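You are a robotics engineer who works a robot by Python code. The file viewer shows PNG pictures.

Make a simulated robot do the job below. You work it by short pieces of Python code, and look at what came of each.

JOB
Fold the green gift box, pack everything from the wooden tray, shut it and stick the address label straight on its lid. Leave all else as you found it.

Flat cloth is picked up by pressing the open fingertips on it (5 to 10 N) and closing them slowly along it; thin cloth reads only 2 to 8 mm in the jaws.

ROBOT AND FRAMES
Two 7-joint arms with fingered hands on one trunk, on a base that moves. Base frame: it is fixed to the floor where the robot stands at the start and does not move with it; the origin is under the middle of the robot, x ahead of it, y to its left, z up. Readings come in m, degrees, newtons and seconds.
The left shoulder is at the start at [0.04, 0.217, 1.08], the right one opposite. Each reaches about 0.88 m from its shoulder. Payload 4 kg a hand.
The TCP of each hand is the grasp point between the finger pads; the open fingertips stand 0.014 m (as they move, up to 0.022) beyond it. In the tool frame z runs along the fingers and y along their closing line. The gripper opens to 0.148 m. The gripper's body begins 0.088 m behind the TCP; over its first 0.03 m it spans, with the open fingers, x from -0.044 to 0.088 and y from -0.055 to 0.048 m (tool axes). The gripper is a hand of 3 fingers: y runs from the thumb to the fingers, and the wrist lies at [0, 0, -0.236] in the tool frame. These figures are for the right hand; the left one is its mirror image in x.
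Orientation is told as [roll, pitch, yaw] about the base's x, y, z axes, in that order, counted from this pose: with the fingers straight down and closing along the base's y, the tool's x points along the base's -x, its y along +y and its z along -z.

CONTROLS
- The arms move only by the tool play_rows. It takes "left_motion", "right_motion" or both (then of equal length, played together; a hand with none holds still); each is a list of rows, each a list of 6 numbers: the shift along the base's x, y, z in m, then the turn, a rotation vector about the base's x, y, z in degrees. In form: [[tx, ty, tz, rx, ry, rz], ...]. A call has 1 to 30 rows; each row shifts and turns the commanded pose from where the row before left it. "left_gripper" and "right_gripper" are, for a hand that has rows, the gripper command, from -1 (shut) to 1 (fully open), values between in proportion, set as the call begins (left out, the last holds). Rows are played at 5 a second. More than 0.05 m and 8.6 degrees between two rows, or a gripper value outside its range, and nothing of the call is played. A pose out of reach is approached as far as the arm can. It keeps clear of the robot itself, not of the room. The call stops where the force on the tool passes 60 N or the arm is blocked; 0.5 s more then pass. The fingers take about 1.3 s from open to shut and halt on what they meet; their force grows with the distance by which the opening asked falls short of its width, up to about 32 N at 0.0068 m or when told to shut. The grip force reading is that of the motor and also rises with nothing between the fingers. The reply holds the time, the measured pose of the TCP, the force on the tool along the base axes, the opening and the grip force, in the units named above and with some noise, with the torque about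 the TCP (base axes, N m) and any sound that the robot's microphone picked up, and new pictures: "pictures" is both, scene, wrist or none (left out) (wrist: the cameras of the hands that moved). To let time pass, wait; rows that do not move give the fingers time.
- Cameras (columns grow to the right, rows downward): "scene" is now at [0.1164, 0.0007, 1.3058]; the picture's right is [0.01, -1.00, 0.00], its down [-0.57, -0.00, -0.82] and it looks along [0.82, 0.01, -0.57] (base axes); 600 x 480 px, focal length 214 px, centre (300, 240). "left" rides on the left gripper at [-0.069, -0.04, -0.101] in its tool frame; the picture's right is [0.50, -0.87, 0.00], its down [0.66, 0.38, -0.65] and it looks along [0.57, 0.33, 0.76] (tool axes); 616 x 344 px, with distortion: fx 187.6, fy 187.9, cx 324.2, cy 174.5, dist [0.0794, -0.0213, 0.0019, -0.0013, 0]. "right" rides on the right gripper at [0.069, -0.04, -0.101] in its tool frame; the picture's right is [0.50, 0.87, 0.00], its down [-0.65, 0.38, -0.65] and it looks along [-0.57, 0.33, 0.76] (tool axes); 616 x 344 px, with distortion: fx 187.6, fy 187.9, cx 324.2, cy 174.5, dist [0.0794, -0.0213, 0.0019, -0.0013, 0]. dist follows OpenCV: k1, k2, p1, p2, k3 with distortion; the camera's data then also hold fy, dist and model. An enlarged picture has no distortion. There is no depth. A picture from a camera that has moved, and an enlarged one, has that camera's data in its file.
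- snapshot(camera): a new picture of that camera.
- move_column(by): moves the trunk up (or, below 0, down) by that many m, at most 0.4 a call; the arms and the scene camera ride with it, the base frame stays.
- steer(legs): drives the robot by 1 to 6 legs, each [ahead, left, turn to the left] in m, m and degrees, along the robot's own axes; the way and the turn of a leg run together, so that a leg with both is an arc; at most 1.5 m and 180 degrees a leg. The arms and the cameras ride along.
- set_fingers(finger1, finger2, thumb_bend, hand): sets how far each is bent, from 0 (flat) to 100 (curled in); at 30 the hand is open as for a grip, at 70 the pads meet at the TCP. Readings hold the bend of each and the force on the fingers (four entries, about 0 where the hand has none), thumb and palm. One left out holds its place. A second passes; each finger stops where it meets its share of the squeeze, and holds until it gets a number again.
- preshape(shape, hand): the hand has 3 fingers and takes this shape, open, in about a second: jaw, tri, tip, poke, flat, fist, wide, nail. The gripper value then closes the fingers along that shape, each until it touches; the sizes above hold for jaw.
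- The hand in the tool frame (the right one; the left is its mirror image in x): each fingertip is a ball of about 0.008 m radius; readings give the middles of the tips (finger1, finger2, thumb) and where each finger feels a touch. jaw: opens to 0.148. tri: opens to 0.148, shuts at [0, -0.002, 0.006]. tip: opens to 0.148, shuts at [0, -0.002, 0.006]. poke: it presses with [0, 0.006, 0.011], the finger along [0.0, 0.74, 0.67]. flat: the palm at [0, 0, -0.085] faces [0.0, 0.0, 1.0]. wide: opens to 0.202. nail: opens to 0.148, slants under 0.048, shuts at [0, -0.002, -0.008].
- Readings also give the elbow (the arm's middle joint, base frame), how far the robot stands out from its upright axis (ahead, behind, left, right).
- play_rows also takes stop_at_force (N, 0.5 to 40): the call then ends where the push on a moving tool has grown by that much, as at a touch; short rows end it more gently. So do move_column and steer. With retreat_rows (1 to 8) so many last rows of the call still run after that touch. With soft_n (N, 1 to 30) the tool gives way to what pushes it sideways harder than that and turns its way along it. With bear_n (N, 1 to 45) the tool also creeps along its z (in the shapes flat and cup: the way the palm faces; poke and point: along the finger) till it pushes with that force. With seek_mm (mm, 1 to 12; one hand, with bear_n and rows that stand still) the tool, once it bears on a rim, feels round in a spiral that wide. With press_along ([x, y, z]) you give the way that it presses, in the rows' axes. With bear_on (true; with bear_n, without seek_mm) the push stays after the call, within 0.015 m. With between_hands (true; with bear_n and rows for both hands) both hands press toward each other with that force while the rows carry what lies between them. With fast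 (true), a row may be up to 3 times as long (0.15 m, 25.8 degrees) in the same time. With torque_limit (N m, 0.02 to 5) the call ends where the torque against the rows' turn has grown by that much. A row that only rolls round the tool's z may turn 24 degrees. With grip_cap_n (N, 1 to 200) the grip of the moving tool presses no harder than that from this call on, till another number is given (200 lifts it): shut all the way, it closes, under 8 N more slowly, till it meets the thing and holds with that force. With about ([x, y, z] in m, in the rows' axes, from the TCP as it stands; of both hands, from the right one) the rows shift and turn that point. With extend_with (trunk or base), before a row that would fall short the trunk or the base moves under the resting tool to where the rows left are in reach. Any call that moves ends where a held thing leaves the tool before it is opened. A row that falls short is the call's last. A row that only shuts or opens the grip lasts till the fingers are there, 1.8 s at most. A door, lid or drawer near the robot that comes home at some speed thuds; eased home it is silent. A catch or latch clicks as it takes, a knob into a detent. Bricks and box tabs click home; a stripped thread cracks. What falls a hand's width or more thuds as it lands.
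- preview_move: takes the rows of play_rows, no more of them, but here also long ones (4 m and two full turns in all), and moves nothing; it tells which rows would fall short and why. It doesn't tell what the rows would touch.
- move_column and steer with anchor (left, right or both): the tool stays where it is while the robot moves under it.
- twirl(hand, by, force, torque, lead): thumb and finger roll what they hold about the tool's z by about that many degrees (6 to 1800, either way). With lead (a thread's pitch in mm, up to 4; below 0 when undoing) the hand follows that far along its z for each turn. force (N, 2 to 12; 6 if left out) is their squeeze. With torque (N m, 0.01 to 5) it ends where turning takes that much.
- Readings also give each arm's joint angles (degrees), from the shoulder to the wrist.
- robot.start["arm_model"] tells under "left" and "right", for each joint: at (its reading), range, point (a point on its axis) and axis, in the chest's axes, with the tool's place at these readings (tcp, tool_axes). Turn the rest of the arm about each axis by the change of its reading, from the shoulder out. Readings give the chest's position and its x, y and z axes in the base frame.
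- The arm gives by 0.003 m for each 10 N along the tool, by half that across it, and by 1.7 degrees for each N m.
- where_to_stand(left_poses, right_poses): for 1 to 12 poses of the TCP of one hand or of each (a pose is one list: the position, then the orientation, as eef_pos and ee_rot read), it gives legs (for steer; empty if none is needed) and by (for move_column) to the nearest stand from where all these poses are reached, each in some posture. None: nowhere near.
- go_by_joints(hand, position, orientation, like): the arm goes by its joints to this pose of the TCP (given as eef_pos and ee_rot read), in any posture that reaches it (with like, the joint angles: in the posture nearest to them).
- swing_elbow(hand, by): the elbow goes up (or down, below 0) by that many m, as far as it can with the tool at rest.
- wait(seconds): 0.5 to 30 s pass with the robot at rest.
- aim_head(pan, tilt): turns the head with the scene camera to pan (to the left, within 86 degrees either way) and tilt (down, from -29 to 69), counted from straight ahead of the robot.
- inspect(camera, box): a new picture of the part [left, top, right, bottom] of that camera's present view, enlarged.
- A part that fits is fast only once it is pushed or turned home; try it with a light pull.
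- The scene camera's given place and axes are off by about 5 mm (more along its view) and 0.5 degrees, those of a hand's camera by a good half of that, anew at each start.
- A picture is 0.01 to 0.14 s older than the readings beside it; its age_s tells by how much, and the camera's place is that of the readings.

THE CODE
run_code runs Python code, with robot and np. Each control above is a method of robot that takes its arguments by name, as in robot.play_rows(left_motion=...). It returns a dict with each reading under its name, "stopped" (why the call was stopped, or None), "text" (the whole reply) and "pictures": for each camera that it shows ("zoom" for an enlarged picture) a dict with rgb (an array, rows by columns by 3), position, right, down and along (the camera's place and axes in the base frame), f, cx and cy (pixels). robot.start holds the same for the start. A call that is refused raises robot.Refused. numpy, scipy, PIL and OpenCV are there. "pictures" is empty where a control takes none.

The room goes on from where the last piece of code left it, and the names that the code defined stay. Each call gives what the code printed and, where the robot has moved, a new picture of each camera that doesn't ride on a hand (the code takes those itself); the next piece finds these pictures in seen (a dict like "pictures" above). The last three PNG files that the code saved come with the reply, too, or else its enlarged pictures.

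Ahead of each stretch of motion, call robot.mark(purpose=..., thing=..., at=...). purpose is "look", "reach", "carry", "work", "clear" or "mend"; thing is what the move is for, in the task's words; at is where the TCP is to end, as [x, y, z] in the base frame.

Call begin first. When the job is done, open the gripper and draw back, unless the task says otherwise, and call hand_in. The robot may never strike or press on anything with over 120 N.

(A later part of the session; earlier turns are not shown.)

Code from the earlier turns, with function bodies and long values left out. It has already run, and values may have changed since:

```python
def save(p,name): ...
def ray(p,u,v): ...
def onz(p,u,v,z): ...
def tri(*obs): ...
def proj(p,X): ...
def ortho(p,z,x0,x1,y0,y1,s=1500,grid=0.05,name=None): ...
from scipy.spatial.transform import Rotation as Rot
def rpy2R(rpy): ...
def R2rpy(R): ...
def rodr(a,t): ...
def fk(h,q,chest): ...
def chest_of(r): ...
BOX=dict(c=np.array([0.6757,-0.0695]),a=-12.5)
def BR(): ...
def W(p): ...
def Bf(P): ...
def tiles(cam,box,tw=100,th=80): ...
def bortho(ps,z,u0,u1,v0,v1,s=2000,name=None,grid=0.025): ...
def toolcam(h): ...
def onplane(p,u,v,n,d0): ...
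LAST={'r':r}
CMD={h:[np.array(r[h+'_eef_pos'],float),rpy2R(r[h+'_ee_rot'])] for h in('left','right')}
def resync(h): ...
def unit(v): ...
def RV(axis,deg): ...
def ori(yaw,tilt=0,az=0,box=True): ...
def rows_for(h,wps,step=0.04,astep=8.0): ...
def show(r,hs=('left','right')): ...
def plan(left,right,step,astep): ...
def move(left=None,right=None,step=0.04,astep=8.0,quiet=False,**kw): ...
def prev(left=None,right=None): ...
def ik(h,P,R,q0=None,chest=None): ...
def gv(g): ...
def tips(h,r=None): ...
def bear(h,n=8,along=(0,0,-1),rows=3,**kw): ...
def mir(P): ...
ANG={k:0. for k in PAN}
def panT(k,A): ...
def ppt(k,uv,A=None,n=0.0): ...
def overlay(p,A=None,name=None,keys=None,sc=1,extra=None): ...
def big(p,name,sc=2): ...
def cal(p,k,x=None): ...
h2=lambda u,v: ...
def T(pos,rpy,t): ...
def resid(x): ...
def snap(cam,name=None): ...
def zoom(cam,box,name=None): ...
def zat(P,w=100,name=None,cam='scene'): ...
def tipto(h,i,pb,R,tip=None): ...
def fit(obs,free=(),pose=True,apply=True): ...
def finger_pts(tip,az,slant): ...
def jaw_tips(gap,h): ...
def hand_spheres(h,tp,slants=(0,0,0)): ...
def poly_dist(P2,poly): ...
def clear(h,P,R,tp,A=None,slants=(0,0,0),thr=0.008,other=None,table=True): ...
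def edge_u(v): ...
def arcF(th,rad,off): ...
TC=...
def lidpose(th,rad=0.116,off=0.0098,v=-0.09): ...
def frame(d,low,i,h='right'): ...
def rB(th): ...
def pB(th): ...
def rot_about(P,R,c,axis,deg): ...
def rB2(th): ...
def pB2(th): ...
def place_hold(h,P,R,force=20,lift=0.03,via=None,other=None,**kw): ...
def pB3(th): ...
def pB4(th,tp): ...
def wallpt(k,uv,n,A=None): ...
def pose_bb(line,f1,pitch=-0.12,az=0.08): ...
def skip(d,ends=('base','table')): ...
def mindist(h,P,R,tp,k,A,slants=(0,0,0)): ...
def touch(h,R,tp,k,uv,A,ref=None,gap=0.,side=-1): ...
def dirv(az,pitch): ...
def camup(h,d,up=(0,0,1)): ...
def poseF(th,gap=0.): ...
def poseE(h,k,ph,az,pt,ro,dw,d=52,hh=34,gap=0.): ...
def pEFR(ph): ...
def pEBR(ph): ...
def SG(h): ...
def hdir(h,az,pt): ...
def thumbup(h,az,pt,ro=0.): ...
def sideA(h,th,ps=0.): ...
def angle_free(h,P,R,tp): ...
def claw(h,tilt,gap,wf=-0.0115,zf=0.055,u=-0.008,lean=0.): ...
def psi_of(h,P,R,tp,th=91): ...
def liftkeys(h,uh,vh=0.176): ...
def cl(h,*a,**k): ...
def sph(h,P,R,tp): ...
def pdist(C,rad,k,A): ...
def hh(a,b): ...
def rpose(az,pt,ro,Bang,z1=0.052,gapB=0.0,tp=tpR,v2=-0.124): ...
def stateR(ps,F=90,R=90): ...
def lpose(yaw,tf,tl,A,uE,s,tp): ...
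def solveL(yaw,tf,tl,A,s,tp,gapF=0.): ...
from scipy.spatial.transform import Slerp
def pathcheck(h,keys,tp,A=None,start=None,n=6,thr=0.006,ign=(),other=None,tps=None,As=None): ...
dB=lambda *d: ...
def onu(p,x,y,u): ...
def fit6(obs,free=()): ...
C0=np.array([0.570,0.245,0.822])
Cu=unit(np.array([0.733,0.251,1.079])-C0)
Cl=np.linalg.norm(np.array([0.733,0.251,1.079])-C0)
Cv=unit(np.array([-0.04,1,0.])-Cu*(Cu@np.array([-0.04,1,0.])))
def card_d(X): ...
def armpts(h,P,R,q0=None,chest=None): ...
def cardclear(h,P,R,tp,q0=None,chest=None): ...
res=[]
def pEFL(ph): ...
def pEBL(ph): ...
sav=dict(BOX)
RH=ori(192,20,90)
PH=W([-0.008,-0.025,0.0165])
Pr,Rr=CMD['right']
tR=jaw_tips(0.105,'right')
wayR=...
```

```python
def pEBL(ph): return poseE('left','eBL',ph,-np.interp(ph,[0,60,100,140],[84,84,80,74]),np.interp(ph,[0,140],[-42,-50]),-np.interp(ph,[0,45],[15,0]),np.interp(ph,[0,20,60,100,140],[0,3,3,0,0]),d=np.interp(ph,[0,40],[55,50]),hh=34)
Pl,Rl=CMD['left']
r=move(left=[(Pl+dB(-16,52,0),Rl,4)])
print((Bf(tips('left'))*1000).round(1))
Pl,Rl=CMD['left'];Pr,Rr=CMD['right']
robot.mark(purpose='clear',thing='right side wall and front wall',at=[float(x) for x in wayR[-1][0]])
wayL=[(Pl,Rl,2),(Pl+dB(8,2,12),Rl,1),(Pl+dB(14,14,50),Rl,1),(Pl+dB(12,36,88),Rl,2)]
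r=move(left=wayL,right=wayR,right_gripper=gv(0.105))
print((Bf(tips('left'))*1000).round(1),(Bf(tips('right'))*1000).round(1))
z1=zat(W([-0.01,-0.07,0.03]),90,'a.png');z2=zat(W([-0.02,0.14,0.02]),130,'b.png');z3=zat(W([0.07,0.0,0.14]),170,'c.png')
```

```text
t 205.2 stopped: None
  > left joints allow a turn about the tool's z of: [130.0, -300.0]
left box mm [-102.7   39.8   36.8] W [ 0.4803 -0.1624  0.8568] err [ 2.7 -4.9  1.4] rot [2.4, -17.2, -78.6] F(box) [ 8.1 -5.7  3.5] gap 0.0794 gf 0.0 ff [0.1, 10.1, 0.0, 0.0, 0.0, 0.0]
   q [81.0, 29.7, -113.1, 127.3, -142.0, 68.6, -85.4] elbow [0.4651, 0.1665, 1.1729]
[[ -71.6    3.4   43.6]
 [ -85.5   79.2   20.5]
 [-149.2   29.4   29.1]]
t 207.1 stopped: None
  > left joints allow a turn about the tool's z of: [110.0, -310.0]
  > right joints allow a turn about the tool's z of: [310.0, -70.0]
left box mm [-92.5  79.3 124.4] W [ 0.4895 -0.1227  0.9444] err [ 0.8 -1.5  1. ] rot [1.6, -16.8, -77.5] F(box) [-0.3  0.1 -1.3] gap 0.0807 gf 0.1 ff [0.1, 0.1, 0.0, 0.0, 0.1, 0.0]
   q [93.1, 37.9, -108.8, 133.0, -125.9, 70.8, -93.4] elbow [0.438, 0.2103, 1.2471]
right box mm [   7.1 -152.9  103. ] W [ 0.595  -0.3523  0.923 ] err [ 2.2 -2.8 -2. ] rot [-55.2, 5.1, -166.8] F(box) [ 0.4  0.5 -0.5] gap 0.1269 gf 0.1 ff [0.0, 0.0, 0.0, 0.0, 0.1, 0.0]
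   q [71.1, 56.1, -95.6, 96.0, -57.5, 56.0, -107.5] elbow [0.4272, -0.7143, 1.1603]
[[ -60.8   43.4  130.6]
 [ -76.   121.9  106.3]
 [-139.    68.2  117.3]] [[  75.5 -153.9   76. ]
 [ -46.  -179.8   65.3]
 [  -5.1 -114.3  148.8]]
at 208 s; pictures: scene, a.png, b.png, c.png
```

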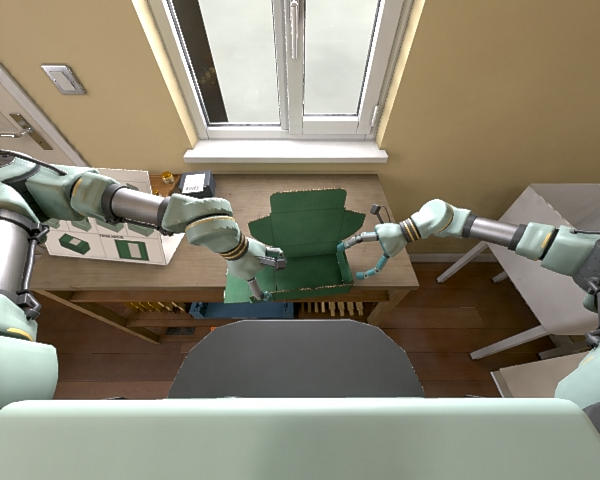

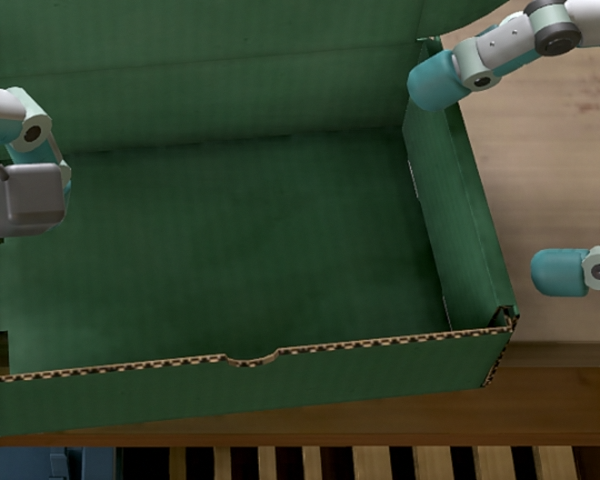

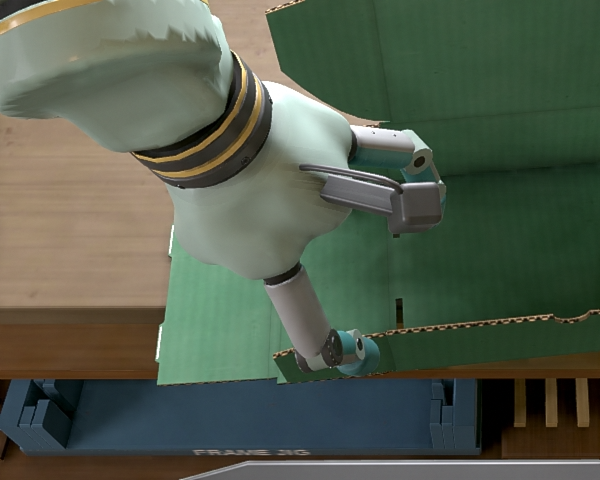

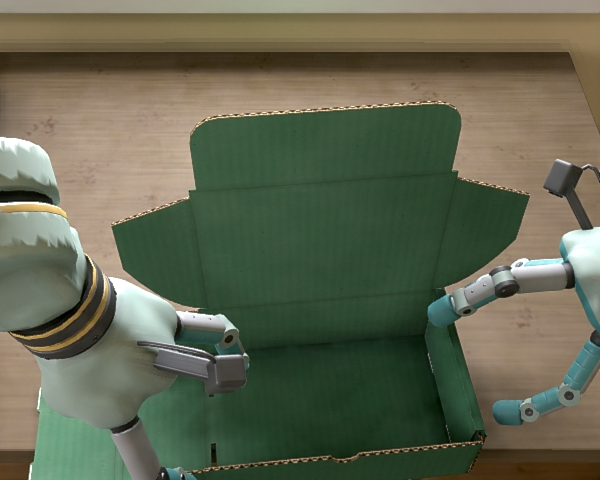

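```python
obs=[(z2,'Li',(-68.5,264),(158,384)),(z2,'L',(-75,186.5),(277,380)),(z2,'base',(-24,106.7),(399,299)),(z1,'base',(-75,-113.5),(484,385)),(z2,'F',(-147,110.5),(379,335)),(z1,'F',(-147,-110.5),(511,329)),(z1,'R',(-75,-186.5),(518,316)),(z1,'R',(75,-186.5),(439,38)),
(z3,'lid',(290,102),(189,191)),(z3,'lid',(290,-102),(458,171)),(z3,'flL',(261.5,166),(112,225)),(z3,'flR',(261.5,-166),(529,195)),(z3,'B',(146.5,-110.5),(440,289)),(z3,'B',(146.5,102),(204,309)),(z3,'tuck',(356.5,77),(212,117)),(z3,'tuck',(356.5,-77),(441,101))]
fit(obs,free=('F','B','lid','flL','flR','tuck','R'))
print([round(edge_u(v)*1000) for v in(-0.113,0,0.113,0.176,0.264)])
z=zat(W([0.03,0.03,0.08]),200);overlay(z,ANG,'a.png',sc=2)
```

```text
pose [ 0.5729 -0.2318] 10.52 {'F': 83.7, 'B': 91.1, 'lid': -2.6, 'flL': 1.3, 'flR': 1.7, 'tuck': 0.2, 'R': 89.0} res mm [1.6 1.2 1.1 1.3 3.  0.9 0.6 1.5 0.4 1.4 1.3 0.4 0.5 2.7 2.4 3.1]
[-51, -40, -29, -22, -13]
at 208 s; pictures: a.png
```

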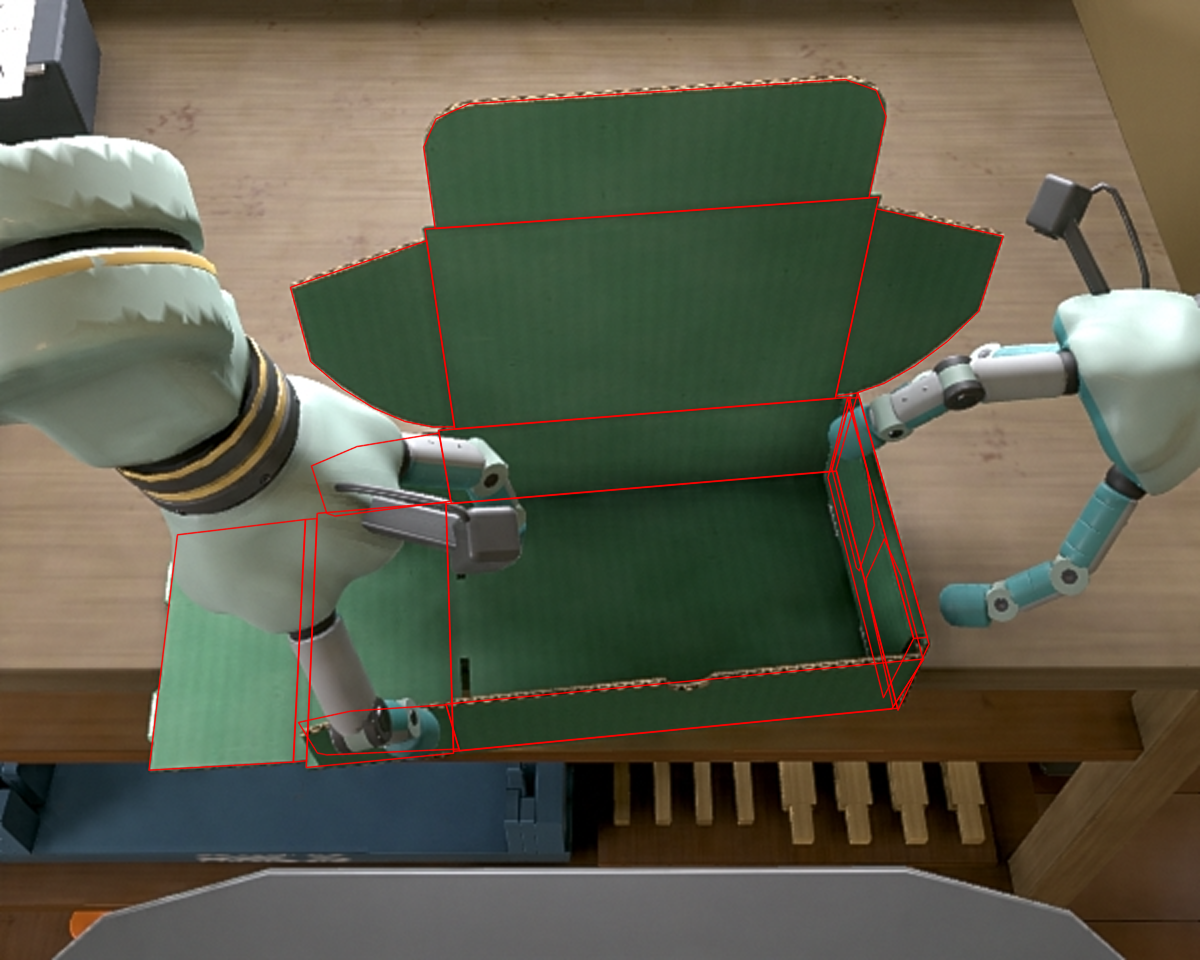

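```python
resync('left');resync('right')
RH=ori(212,20,90);PH=W([0.0,-0.025,0.0165])
tR=np.array(LAST['r']['right_fingertips']);tL=np.array(LAST['r']['left_fingertips']);TR,TL=TC['right'],TC['left']
print(skip(clear('right',PH,RH,TR,thr=0.025)),ik('right',PH,RH)[0].round())
Pr,Rr=CMD['right'];sl=Slerp([0,1],Rot.from_matrix([Rr,RH]))
wayR=[(W([-0.012,-0.125,0.135]),sl(0.3).as_matrix(),3),(W([-0.012,-0.075,0.135]),sl(0.7).as_matrix(),3),(W([-0.004,-0.035,0.10]),RH,3),(PH+[0,0,0.03],RH,3),(PH+[0,0,0.01],RH,2)]
mix=lambda a,b,t:a+(b-a)*t
pathcheck('right',wayR,TR,tps=[tR,mix(tR,TR,.2),mix(tR,TR,.4),mix(tR,TR,.6),mix(tR,TR,.8),TR],thr=0.012)
for f,k in((pEFL,'eFL'),(pEBL,'eBL')):
    q=None
    for ph in(0,20,45,70,100,120,138):
        P,R,A=f(ph);
        if k=='eBL':A['eFL']=75
        cc,q,e=cardclear('left',P,R,TC['left'],q)
        print(k,ph,(Bf(P)*1000).round(),{a:b for a,b in clear('left',P,R,TC['left'],A,thr=0.008).items() if not a.endswith(k) or b<1},'card',cc,q.round(),round(e,4),hh(sph('left',P,R,TC['left']),sph('right',PH,RH,TC['right']))[0])
P0,R0_,_=pEFL(0);Pl,Rl=CMD['left'];sl=Slerp([0,1],Rot.from_matrix([Rl,R0_]))
wayL=[(W([-0.105,0.135,0.125]),sl(0.35).as_matrix(),4),(W([-0.135,0.165,0.095]),sl(0.75).as_matrix(),4),(P0+dB(-22,4,14),R0_,4),(P0+dB(-8,0,0),R0_,2)]
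pathcheck('left',wayL,TL,tps=[tL,mix(tL,TL,.4),mix(tL,TL,.75),TL,TL],thr=0.012);prev(left=wayL,right=wayR)
```

```text
{'body-lid': 19, 'cam-lid': 15, 'f21-eFR': 23, 'body-eFR': 21, 'f21-R': 24, 'body-R': 19, 'f21-Rs': 17, 'body-Rs': 13, 'f21-Ri': 16, 'body-Ri': 14} [  79.   31. -109.  102. -112.   58.  -72.]
0 tips [[45, -131, 118], [-53, -150, 104], [-24, -86, 165]] {'f12-flR': 4, 'f13-flR': 3, 'f1tip-flR': 3, 'cam-flR': 11, 'f1tip-R': 10, 'f1tip-Rs': 11, 'f11-flR': 5}  q [82, 56, -101, 103, -70, 59, -99] e 0.0
1 tips [[34, -75, 126], [-38, -103, 112], [-28, -42, 148]] {'f11-flR': 5, 'f12-flR': 10, 'f11-lid': 12}  q [92, 46, -108, 110, -89, 58, -81] e 0.0
2 tips [[28, -31, 94], [-19, -59, 85], [-19, -11, 103]] {'f11-lid': 12}  q [93, 33, -113, 110, -103, 59, -71] e 0.0
3 tips [[19, -22, 41], [-9, -38, 35], [-9, -10, 46]] {}  q [87, 30, -115, 105, -106, 55, -70] e 0.0
4 tips [[5, -23, 21], [-3, -28, 19], [-3, -19, 23]] {'f2tip-base': 8, 'f1tip-base': 10, 'f1tip-table': 12, 'f2tip-table': 10}  q [85, 30, -115, 103, -107, 53, -70] e 0.0
eFL 0 [-100.  165.   35.] {} card 263 [  36.   64.  -81.  133. -153.   32.  -40.] 0.0 176
eFL 20 [-78. 168.  38.] {} card 240 [  43.   64.  -86.  129. -141.   29.  -48.] 0.0 170
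eFL 45 [-53. 162.  39.] {} card 218 [  50.   62.  -90.  124. -129.   28.  -56.] 0.0 157
eFL 70 [-35. 145.  41.] {} card 201 [  56.   58.  -93.  119. -113.   29.  -70.] 0.0 138
eFL 100 [-26. 121.  43.] {} card 184 [ 58.  52. -90. 112. -96.  38. -94.] 0.0 109
eFL 120 [-26. 104.  43.] {} card 180 [  60.   48.  -90.  108.  -91.   43. -103.] 0.0 89
eFL 138 [-31.  89.  43.] {} card 181 [  61.   45.  -90.  106.  -89.   47. -108.] 0.0 72
eBL 0 [ 94. 170.  40.] {} card 93 [  57.   49.  -80.   89.  -82.   49. -118.] 0.0 158
eBL 20 [ 70. 170.  40.] {} card 111 [  57.   51.  -81.   96.  -87.   46. -118.] 0.0 152
eBL 45 [ 49. 163.  39.] {'cam-flL': 3} card 133 [  57.   52.  -83.  101.  -93.   44. -118.] 0.0 136
eBL 70 [ 30. 147.  38.] {} card 161 [  57.   52.  -84.  106. -103.   43. -105.] 0.0 117
eBL 100 [ 21. 120.  39.] {'th1-eFL': 7, 'th2-eFL': 6} card 189 [  56.   49.  -84.  111. -118.   45.  -89.] 0.0 88
eBL 120 [ 21. 104.  40.] {} card 200 [  56.   46.  -83.  112. -127.   49.  -80.] 0.0 70
eBL 138 [26. 89. 40.] {} card 204 [  55.   43.  -82.  113. -133.   52.  -73.] 0.0 54
0 tips [[-80, 116, 129], [-100, 159, 104], [-134, 122, 125]] {}  q [82, 50, -103, 143, -135, 64, -72] e 0.0
1 tips [[-119, 159, 95], [-138, 172, 79], [-146, 152, 97]] {}  q [51, 66, -86, 144, -142, 48, -59] e 6.0
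2 tips [[-115, 165, 46], [-123, 167, 41], [-123, 161, 49]] {}  q [31, 66, -77, 138, -157, 35, -40] e 0.0
3 tips [[-101, 161, 32], [-109, 163, 27], [-109, 157, 35]] {}  q [32, 64, -78, 134, -155, 33, -41] e 0.0
left hand would fall short: row 6, 7, 8 (row 6: joint 4 at its end (1 is at the shoulder); short by 0.014 m and 7.0 degrees; another posture of the arm reaches the last pose; with extend_with the robot looks for a place from which the rows are in reach)
left fingertips at the last pose, as now bent (base frame): [[0.483, -0.079, 0.861], [0.413, -0.074, 0.815], [0.419, -0.13, 0.877]]
right fingertips at the last pose, as now bent (base frame): [[0.637, -0.241, 0.841], [0.559, -0.309, 0.822], [0.537, -0.212, 0.858]]
at 208 s; pictures: scene
```

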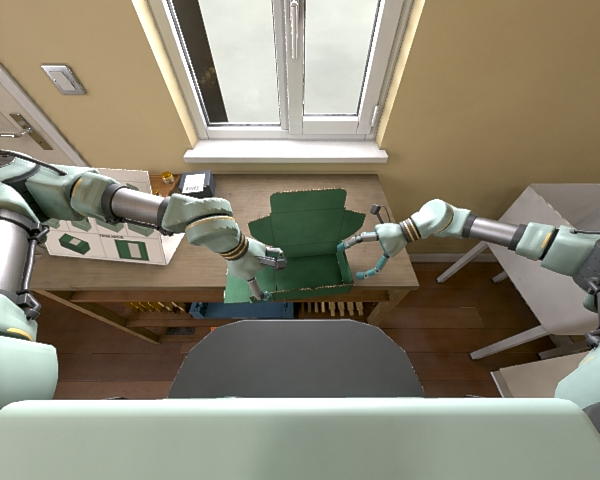

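```python
def pEFL(ph): return poseE('left','eFL',ph,-np.interp(ph,[0,60,100,140],[82,84,94,104]),np.interp(ph,[0,140],[-30,-42]),-np.interp(ph,[0,140],[15,20]),np.interp(ph,[0,20,60,100,140],[0,3,3,0,0]),d=50,hh=32)
def pEBL(ph): return poseE('left','eBL',ph,-np.interp(ph,[0,60,100,140],[84,82,80,76]),np.interp(ph,[0,45,140],[-36,-38,-52]),np.interp(ph,[0,45,100],[-5,8,0]),0,d=np.interp(ph,[0,40],[55,50]),hh=35)
Pr,Rr=CMD['right'];sl=Slerp([0,1],Rot.from_matrix([Rr,RH]))
wayR=[(W([-0.03,-0.135,0.128]),sl(0.25).as_matrix(),3),(W([-0.028,-0.08,0.138]),sl(0.65).as_matrix(),3),(W([-0.012,-0.035,0.105]),RH,3),(PH+[0,0,0.035],RH,3),(PH+[0,0,0.012],RH,2)]
pathcheck('right',wayR,TR,tps=[tR,mix(tR,TR,.2),mix(tR,TR,.4),mix(tR,TR,.6),mix(tR,TR,.8),TR],thr=0.012)
for f,k in((pEFL,'eFL'),(pEBL,'eBL')):
    q=None
    for ph in(0,20,45,70,100,120,138):
        P,R,A=f(ph);
        if k=='eBL':A['eFL']=75
        cc,q,e=cardclear('left',P,R,TC['left'],q)
        print(k,ph,(Bf(P)*1000).round(),{a:b for a,b in clear('left',P,R,TC['left'],A,thr=0.008).items() if not a.endswith(k) or b<1},'card',cc,q.round(),round(e,4),hh(sph('left',P,R,TC['left']),sph('right',PH,RH,TC['right']))[0])
P0,R0_,_=pEFL(0);Pl,Rl=CMD['left'];sl=Slerp([0,1],Rot.from_matrix([Rl,R0_]))
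wayL=[(W([-0.108,0.115,0.118]),sl(0.3).as_matrix(),4),(W([-0.128,0.15,0.09]),sl(0.7).as_matrix(),4),(P0+dB(-20,2,14),R0_,4),(P0+dB(-8,0,0),R0_,2)]
pathcheck('left',wayL,TL,tps=[tL,mix(tL,TL,.4),mix(tL,TL,.75),TL,TL],thr=0.012);prev(left=wayL,right=wayR)
```

```text
0 tips [[27, -141, 110], [-72, -158, 96], [-41, -97, 159]] {'f12-flR': 8, 'f13-flR': 7, 'f1tip-flR': 6, 'cam-flR': 12, 'f1tip-R': 11}  q [80, 60, -100, 105, -69, 58, -100] e 0.0
1 tips [[18, -80, 129], [-55, -107, 115], [-43, -47, 152]] {}  q [91, 49, -107, 114, -89, 58, -80] e 0.0
2 tips [[20, -31, 99], [-27, -59, 90], [-27, -11, 108]] {}  q [93, 34, -112, 112, -104, 60, -69] e 0.0
3 tips [[19, -22, 46], [-9, -38, 40], [-9, -10, 51]] {}  q [87, 31, -114, 105, -106, 56, -70] e 0.0
4 tips [[5, -23, 23], [-3, -28, 21], [-3, -19, 25]] {'f1tip-base': 12, 'f2tip-base': 10}  q [84, 30, -114, 103, -108, 54, -70] e 0.0
eFL 0 [-100.  166.   34.] {} card 213 [  66.   62. -122.  122. -112.   -5.  -64.] 0.0 176
eFL 20 [-77. 169.  37.] {} card 197 [  78.   58. -133.  120. -114.   -9.  -54.] 0.0 170
eFL 45 [-53. 163.  39.] {} card 183 [  84.   53. -138.  117. -114.  -11.  -48.] 0.0 159
eFL 70 [-35. 146.  40.] {} card 175 [  90.   46. -144.  114. -115.  -14.  -40.] 0.0 139
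eFL 100 [-26. 121.  43.] {} card 174 [  94.   37. -147.  109. -132.  -17.  -17.] 0.0 113
eFL 120 [-26. 104.  43.] {} card 182 [  95.   33. -147.  107. -143.  -18.   -4.] 0.0 91
eFL 138 [-31.  89.  43.] {} card 193 [  96.   29. -147.  105. -150.  -19.    4.] 0.0 72
eBL 0 [ 96. 170.  41.] {} card 75 [  50.   48.  -71.   86.  -77.   51. -138.] 0.0 166
eBL 20 [ 73. 171.  41.] {} card 94 [  49.   51.  -72.   93.  -80.   47. -137.] 0.0 162
eBL 45 [ 50. 163.  40.] {} card 119 [  48.   53.  -74.   99.  -86.   43. -135.] 0.0 150
eBL 70 [ 31. 147.  40.] {} card 154 [  50.   52.  -76.  106. -101.   42. -114.] 0.0 127
eBL 100 [ 21. 120.  40.] {'th1-eFL': 7, 'th2-eFL': 6} card 187 [  50.   49.  -76.  111. -118.   48.  -93.] 0.0 92
eBL 120 [ 21. 104.  41.] {} card 199 [  52.   45.  -77.  112. -127.   53.  -85.] 0.0 70
eBL 138 [26. 89. 41.] {} card 204 [  53.   42.  -77.  112. -132.   58.  -80.] 0.0 50
0 tips [[-86, 93, 123], [-101, 138, 97], [-138, 105, 118]] {}  q [81, 47, -103, 140, -132, 62, -77] e 0.0
1 tips [[-113, 141, 91], [-129, 156, 74], [-141, 139, 93]] {}  q [63, 64, -100, 139, -130, 34, -69] e 0.0
2 tips [[-114, 162, 46], [-121, 165, 40], [-123, 161, 50]] {}  q [57, 67, -110, 127, -115, 2, -68] e 0.0
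3 tips [[-102, 160, 32], [-109, 163, 26], [-111, 159, 36]] {'f12-eFL': 11}  q [62, 63, -118, 124, -113, -3, -66] e 0.0
every row is in reach
left fingertips at the last pose, as now bent (base frame): [[0.483, -0.086, 0.862], [0.418, -0.076, 0.81], [0.41, -0.121, 0.88]]
right fingertips at the last pose, as now bent (base frame): [[0.637, -0.241, 0.843], [0.559, -0.31, 0.823], [0.536, -0.212, 0.86]]
at 208 s; pictures: scene
```

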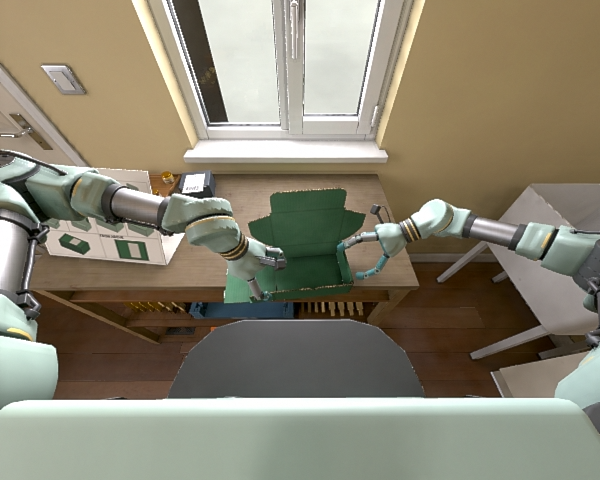

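```python
def pEFL(ph): return poseE('left','eFL',ph,-np.interp(ph,[0,60,100,140],[80,84,94,104]),np.interp(ph,[0,140],[-39,-42]),-np.interp(ph,[0,140],[15,20]),np.interp(ph,[0,20,60,100,140],[0,3,3,0,0]),d=50,hh=32)
P0,R0_,_=pEFL(0);Pl,Rl=CMD['left'];sl=Slerp([0,1],Rot.from_matrix([Rl,R0_]))
wayL=[(W([-0.108,0.112,0.116]),sl(0.3).as_matrix(),4),(W([-0.126,0.145,0.085]),sl(0.7).as_matrix(),5),(P0+dB(-20,2,14),R0_,3),(P0+dB(-8,0,0),R0_,2)]
prev(left=wayL)
robot.mark(purpose='reach',thing='base of the box (hold) and front left ear',at=[float(x) for x in PH])
r=move(left=wayL[:2],right=wayR[:3],left_gripper=-1,right_gripper=-1)
if max(r['left_finger_gap'],r['right_finger_gap'])<0.04 and not r['stopped']:
    r=move(left=wayL[2:],right=wayR[3:],quiet=True)
    resync('right')
    r=move(right=[(PH+[0,0,-0.008],RH,4)],stop_at_force=3)
    r=bear('right',28);print(Bf(tips('right'))*1000);show(r,['left'])
z=zat(W([0.0,0.05,0.05]),170);overlay(z,ANG,'a.png',sc=2)
```

```text
every row is in reach
left fingertips at the last pose, as now bent (base frame): [[0.481, -0.087, 0.86], [0.412, -0.072, 0.814], [0.41, -0.127, 0.877]]
t 210.9 stopped: None
  > left joints allow a turn about the tool's z of: [150.0, -300.0]
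  > right joints allow a turn about the tool's z of: [280.0, -100.0]
left box mm [-127.8  144.    83.9] W [ 0.421  -0.1136  0.9039] err [-1.5 -1.3 -1.1] rot [-25.7, -33.3, -33.9] F(box) [-0.2 -0.3 -0.4] gap 0.0003 gf 7.7 ff [0.0, 0.1, 0.1, 0.0, 0.0, 0.0]
   q [62.9, 60.0, -98.5, 142.3, -142.7, 47.8, -60.2] elbow [0.3099, 0.301, 1.1398]
right box mm [-10.9 -33.9 103.8] W [ 0.5684 -0.2671  0.9238] err [ 0.9  1.3 -1.2] rot [-16.8, 10.6, -138.8] F(box) [-0.5 -0.3  0.2] gap 0.0233 gf 0.0 ff [0.0, 0.0, 0.0, 0.0, 0.0, 0.0]
   q [93.0, 34.5, -111.7, 112.9, -105.1, 60.3, -68.8] elbow [0.5229, -0.607, 1.2459]
t 214.8 stopped: stopped in row 4 (right hand): the force on the tool changed by as much as was asked; the commanded pose now lies on the row's line, as far along as the tool got
  > right joints allow a turn about the tool's z of: [280.0, -100.0]
  > stopped in row 4 (right hand): the force on the tool changed by as much as was asked; the commanded pose now lies on the row's line, as far along as the tool got
right box mm [  0.6 -24.7  19.5] W [ 0.578  -0.256   0.8395] err [0. 0. 0.] rot [-17.2, 10.1, -138.7] F(box) [-0.8  0.8  1.5] gap 0.0 gf 31.9 ff [0.0, 0.0, 0.0, 0.1, 0.0, 0.0]
   q [83.1, 29.9, -114.5, 102.9, -108.4, 53.5, -70.0] elbow [0.5281, -0.5753, 1.1866]
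t 215.8 stopped: None
  > right joints allow a turn about the tool's z of: [280.0, -100.0]
right box mm [  1.4 -26.1  17.2] W [ 0.579  -0.2572  0.8372] err [0. 0. 0.] rot [-17.0, 10.7, -138.9] F(box) [-1.7 -5.6 26.5] gap 0.0 gf 31.3 ff [0.0, 0.1, 0.1, 0.0, 0.0, 0.1]
   q [82.6, 29.9, -114.4, 102.3, -108.7, 53.0, -70.3] elbow [0.5237, -0.578, 1.1878]
[[  6.0415 -21.624   12.5538]
 [ -0.6989 -27.8108  10.9109]
 [ -1.4456 -19.6463  14.4115]]
t 215.8 stopped: None
  > right joints allow a turn about the tool's z of: [280.0, -100.0]
left box mm [-113.6  164.5   34.7] W [ 0.4312 -0.0908  0.8547] err [-1.9 -0.9 -0.1] rot [-41.1, -33.3, -12.0] F(box) [-0.4  0.2 -0.5] gap 0.0003 gf 32.0 ff [0.3, 0.0, 0.0, 0.0, 0.0, 0.0]
   q [47.1, 64.6, -95.1, 130.4, -140.3, 23.1, -50.9] elbow [0.2574, 0.3132, 1.1162]
at 216 s; pictures: scene, a.png
```

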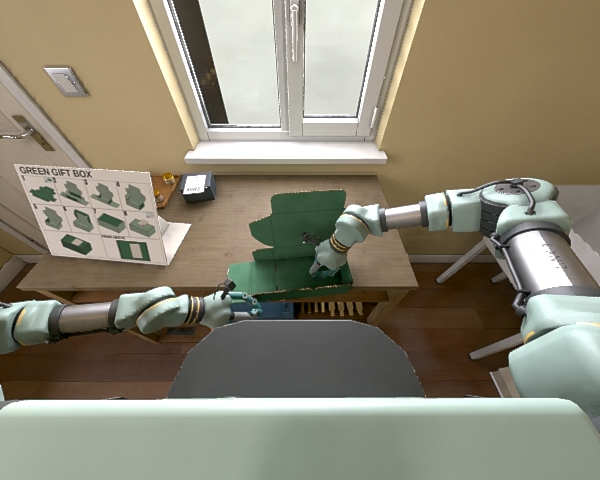

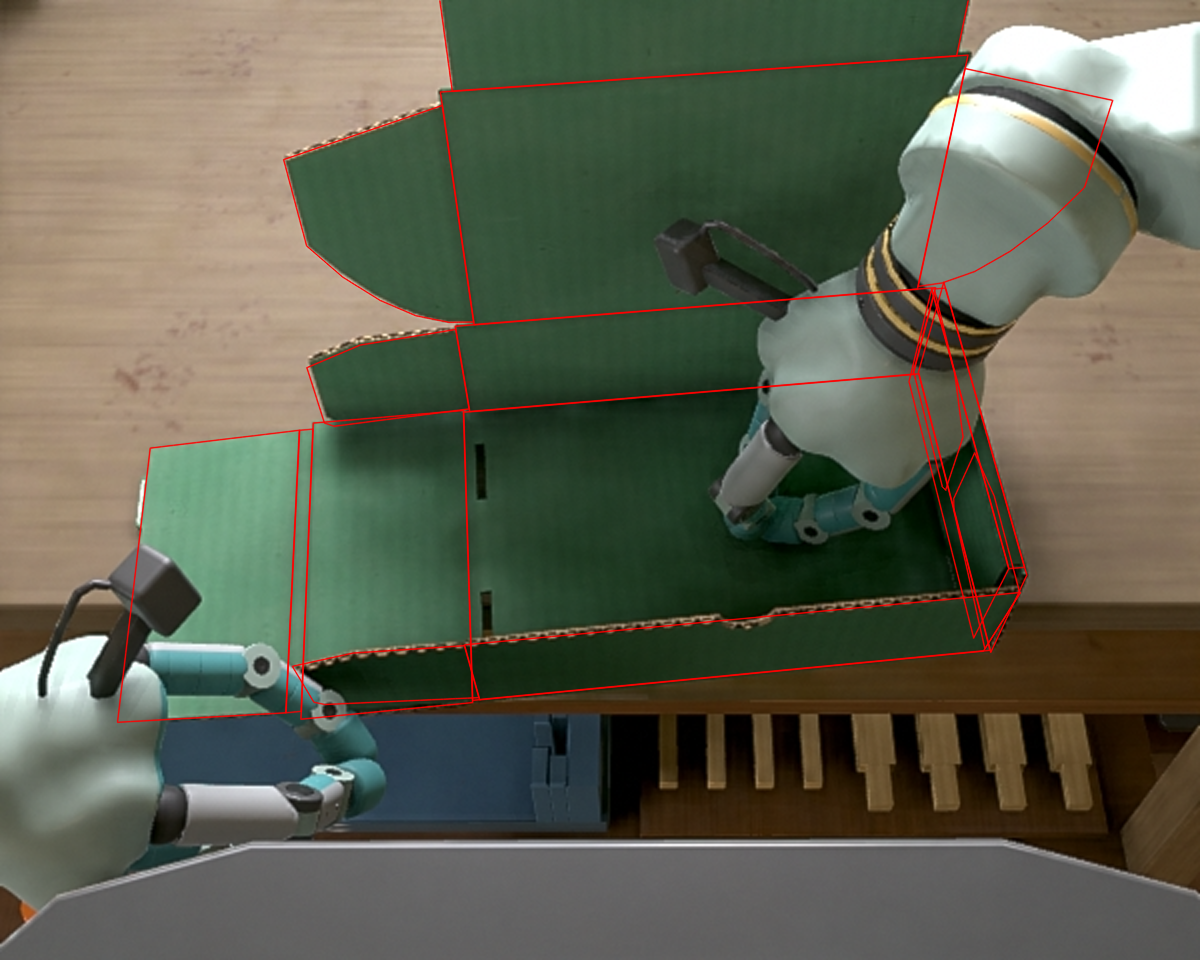

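```python
resync('left')
robot.mark(purpose='work',thing='front left ear (fold in)',at=[float(x) for x in pEFL(138)[0]])
ks=[(*pEFL(ph)[:2],1) for ph in(0,12,25,38,50,62,75,88,100,112,124)]
r=move(left=ks,quiet=True)
if not r['stopped']:
    r=move(left=[(*pEFL(ph)[:2],2) for ph in(132,140)],stop_at_force=4)
show(r,['right'])
z=zat(W([0.0,0.07,0.05]),130);overlay(z,dict(eFL=140),'a.png',sc=2);big(snap('right'),'b.png')
```

```text
t 220.7 stopped: None
  > left joints allow a turn about the tool's z of: [60.0, -350.0]
left box mm [-29.7  86.8  42.9] W [ 0.5278 -0.1519  0.8629] err [ 1.9 -0.3  0.1] rot [-40.2, -28.5, -32.9] F(box) [ 0.9  0.5 -0.6] gap 0.0003 gf 31.6 ff [0.1, 0.0, 0.0, 0.1, 0.1, 0.0]
   q [71.3, 43.3, -106.0, 105.2, -76.5, 35.9, -110.9] elbow [0.4002, 0.2357, 1.1405]
t 220.7 stopped: None
  > left joints allow a turn about the tool's z of: [60.0, -350.0]
right box mm [  1.6 -26.4  16.9] W [ 0.5793 -0.2575  0.8369] err [ 0.3 -0.3 -0.3] rot [-17.2, 10.8, -138.8] F(box) [-2.3 -4.2 28.4] gap 0.0 gf 31.8 ff [0.1, 0.0, 0.1, 0.0, 0.0, 0.0]
   q [82.6, 30.0, -114.4, 102.5, -108.9, 52.9, -70.1] elbow [0.5237, -0.578, 1.1878]
at 221 s; pictures: scene, a.png, b.png
```

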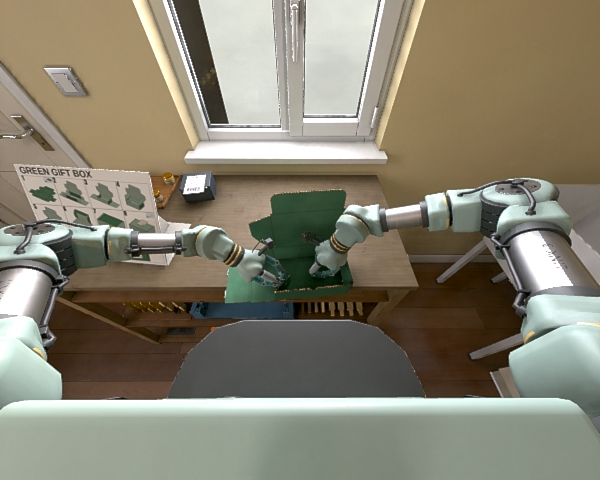

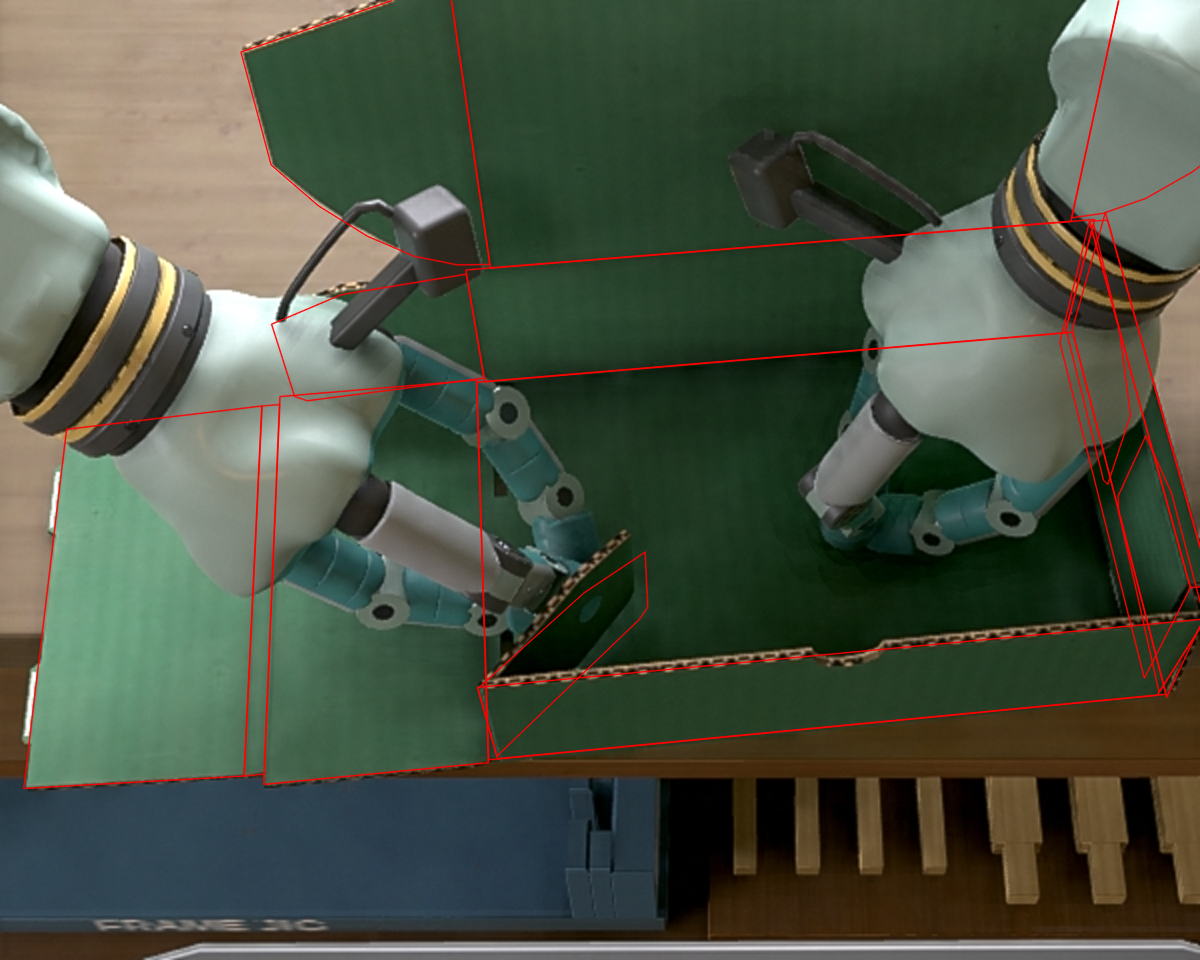

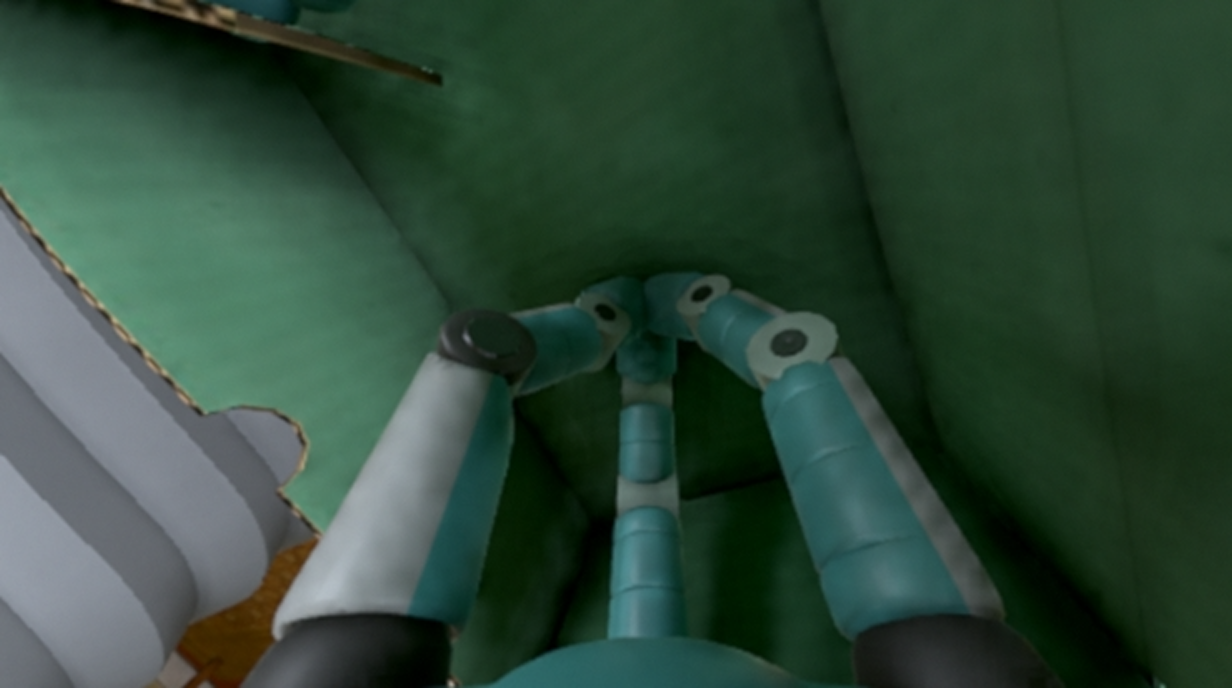

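```python
P,R,_=pEFL(147)
r=move(left=[(P,R,2),(P,R,11)],stop_at_force=4)
ANG['eFL']=72
Pb,Rb,_=pEBL(0);sl=Slerp([0,1],Rot.from_matrix([R,Rb]))
way=[(W([-0.012,0.122,0.046]),sl(0.15).as_matrix(),2),(W([-0.005,0.175,0.046]),sl(0.4).as_matrix(),2),(W([0.035,0.206,0.044]),sl(0.7).as_matrix(),2),(W([0.082,0.208,0.042]),sl(0.9).as_matrix(),2),(W([0.105,0.198,0.041]),Rb,1),(Pb+dB(8,2,0),Rb,2)]
pathcheck('left',way[1:],TL,start=way[0][:2],thr=0.012);prev(left=way)
```

```text
t 223.4 stopped: None
  > left joints allow a turn about the tool's z of: [60.0, -360.0]
left box mm [-34.4  82.8  41.4] W [ 0.524  -0.1567  0.8614] err [ 0.6  0.7 -1. ] rot [-40.2, -28.5, -32.9] F(box) [ 0.7  0.4 -0.2] gap 0.0003 gf 32.0 ff [0.0, 0.0, 0.1, 0.0, 0.1, 0.0]
   q [71.4, 42.7, -106.6, 105.9, -77.6, 34.8, -108.9] elbow [0.4034, 0.2335, 1.1415]
0 tips [[0, 169, 43], [-6, 174, 38], [-10, 169, 46]] {'f12-eFL': 3, 'f13-eFL': -2, 'f1tip-eFL': -2, 'f22-eFL': 4, 'f23-eFL': -7, 'f2tip-eFL': -7, 'th2-eFL': -2, 'th3-eFL': -8, 'thtip-eFL': -8}  q [66, 56, -99, 103, -68, 40, -131] e 0.0
1 tips [[40, 200, 41], [34, 205, 36], [31, 200, 44]] {}  q [62, 57, -93, 95, -62, 43, -143] e 0.0
2 tips [[87, 202, 40], [81, 206, 34], [78, 202, 42]] {}  q [61, 53, -90, 86, -58, 46, -149] e 0.0
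3 tips [[111, 192, 39], [105, 196, 33], [101, 191, 41]] {}  q [61, 50, -88, 81, -57, 47, -151] e 0.0
4 tips [[110, 166, 39], [104, 171, 33], [100, 166, 41]] {}  q [62, 48, -90, 83, -59, 43, -146] e 0.0
every row is in reach
left fingertips at the last pose, as now bent (base frame): [[0.653, -0.046, 0.859], [0.647, -0.043, 0.852], [0.644, -0.05, 0.858]]
at 223 s; pictures: scene
```

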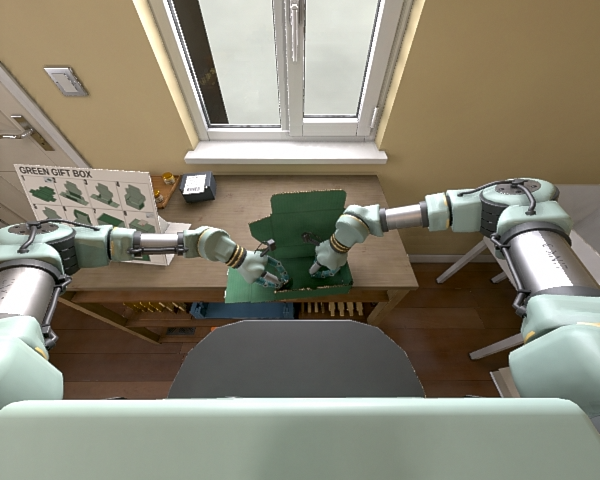

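```python
robot.mark(purpose='reach',thing='back left ear',at=[float(x) for x in Pb])
r=move(left=way)
z=zat(W([0.03,0.12,0.05]),120);overlay(z,ANG,'a.png',sc=2)
```

```text
t 226.2 stopped: None
  > left joints allow a turn about the tool's z of: [30.0, -360.0]
left box mm [104.7 171.3  39.3] W [ 0.6446 -0.0443  0.8593] err [ 0.7 -0.9 -1.7] rot [-38.3, -41.4, -23.5] F(box) [-0.  -0.1  0.1] gap 0.0003 gf 31.9 ff [0.1, 0.0, 0.0, 0.1, 0.1, 0.0]
   q [61.9, 48.6, -90.7, 84.0, -58.0, 42.0, -146.2] elbow [0.3637, 0.2589, 1.1182]
at 226 s; pictures: scene, a.png
```

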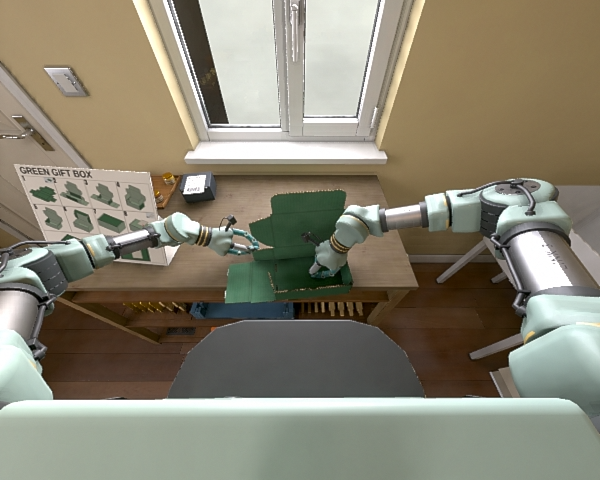

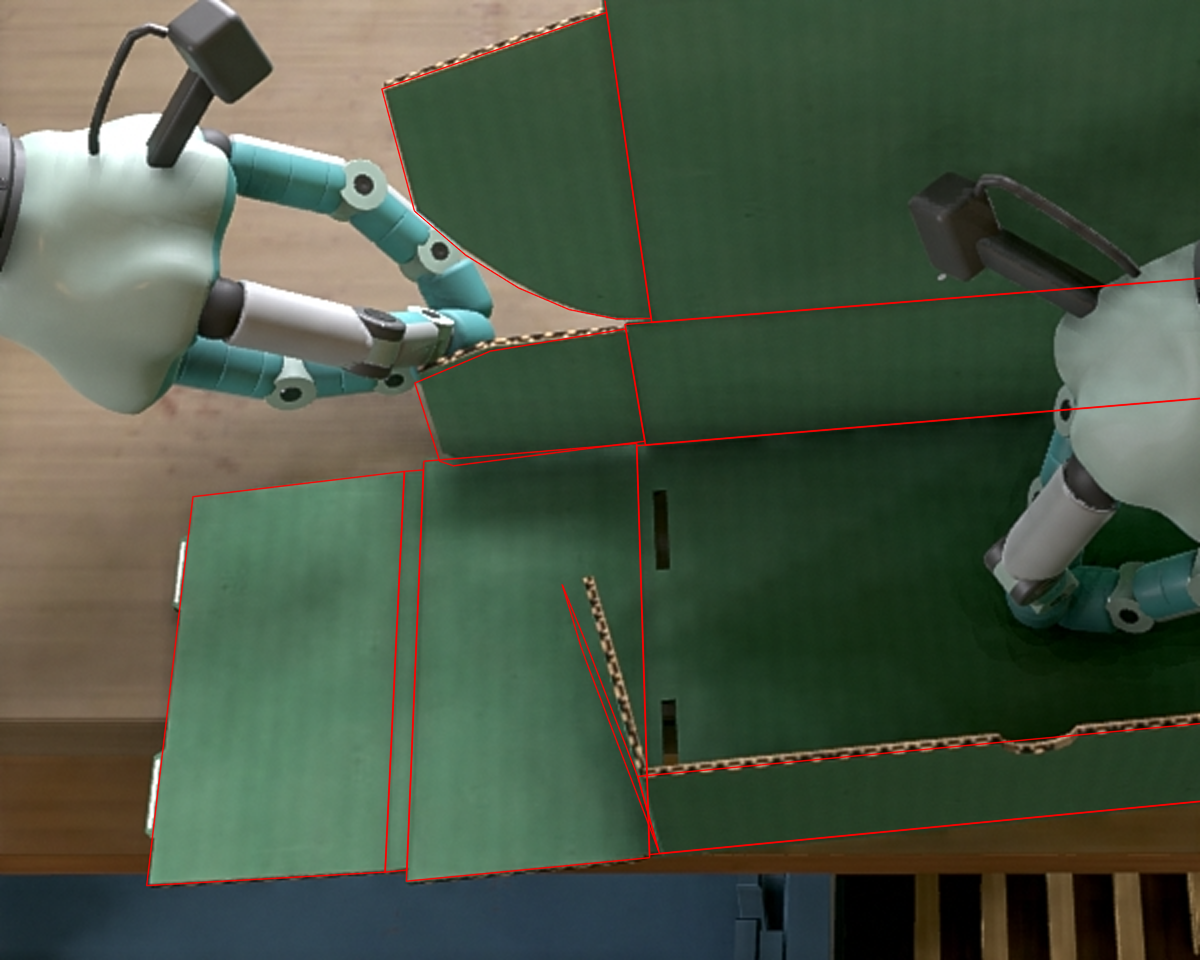

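```python
ANG['eFL']=77;resync('left')
robot.mark(purpose='work',thing='back left ear (fold in)',at=[float(x) for x in pEBL(146)[0]])
ks=[(*pEBL(ph)[:2],1) for ph in(0,12,25,38,50,62,75,88,100,112,124)]
r=move(left=ks,quiet=True)
if not r['stopped']:
    r=move(left=[(*pEBL(ph)[:2],2) for ph in(135,146)]+[(*pEBL(146)[:2],12)],stop_at_force=4)
show(r,['right'])
z=zat(W([0.0,0.07,0.05]),130);overlay(z,dict(eBL=140),'a.png',sc=2);big(snap('right'),'b.png')
```

```text
t 232.2 stopped: None
  > left joints allow a turn about the tool's z of: [170.0, -290.0]
left box mm [30.1 85.2 42.1] W [ 0.5869 -0.1426  0.8621] err [0.6 2.3 1.2] rot [-21.2, -32.1, -29.0] F(box) [-1.2  1.1  0. ] gap 0.0003 gf 31.8 ff [1.7, 0.1, 0.1, 0.0, 0.1, 0.0]
   q [77.2, 39.9, -110.9, 111.1, -129.3, 34.6, -55.0] elbow [0.4223, 0.2219, 1.1637]
t 232.2 stopped: None
  > left joints allow a turn about the tool's z of: [170.0, -290.0]
right box mm [  1.7 -26.3  16.8] W [ 0.5794 -0.2574  0.8368] err [ 0.4 -0.2 -0.4] rot [-17.2, 10.8, -138.8] F(box) [-1.4 -4.5 27.8] gap 0.0 gf 32.3 ff [0.0, 0.1, 0.1, 0.1, 0.0, 0.0]
   q [82.4, 30.0, -114.4, 102.4, -109.0, 52.8, -70.1] elbow [0.5237, -0.578, 1.1878]
at 232 s; pictures: scene, a.png, b.png
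```

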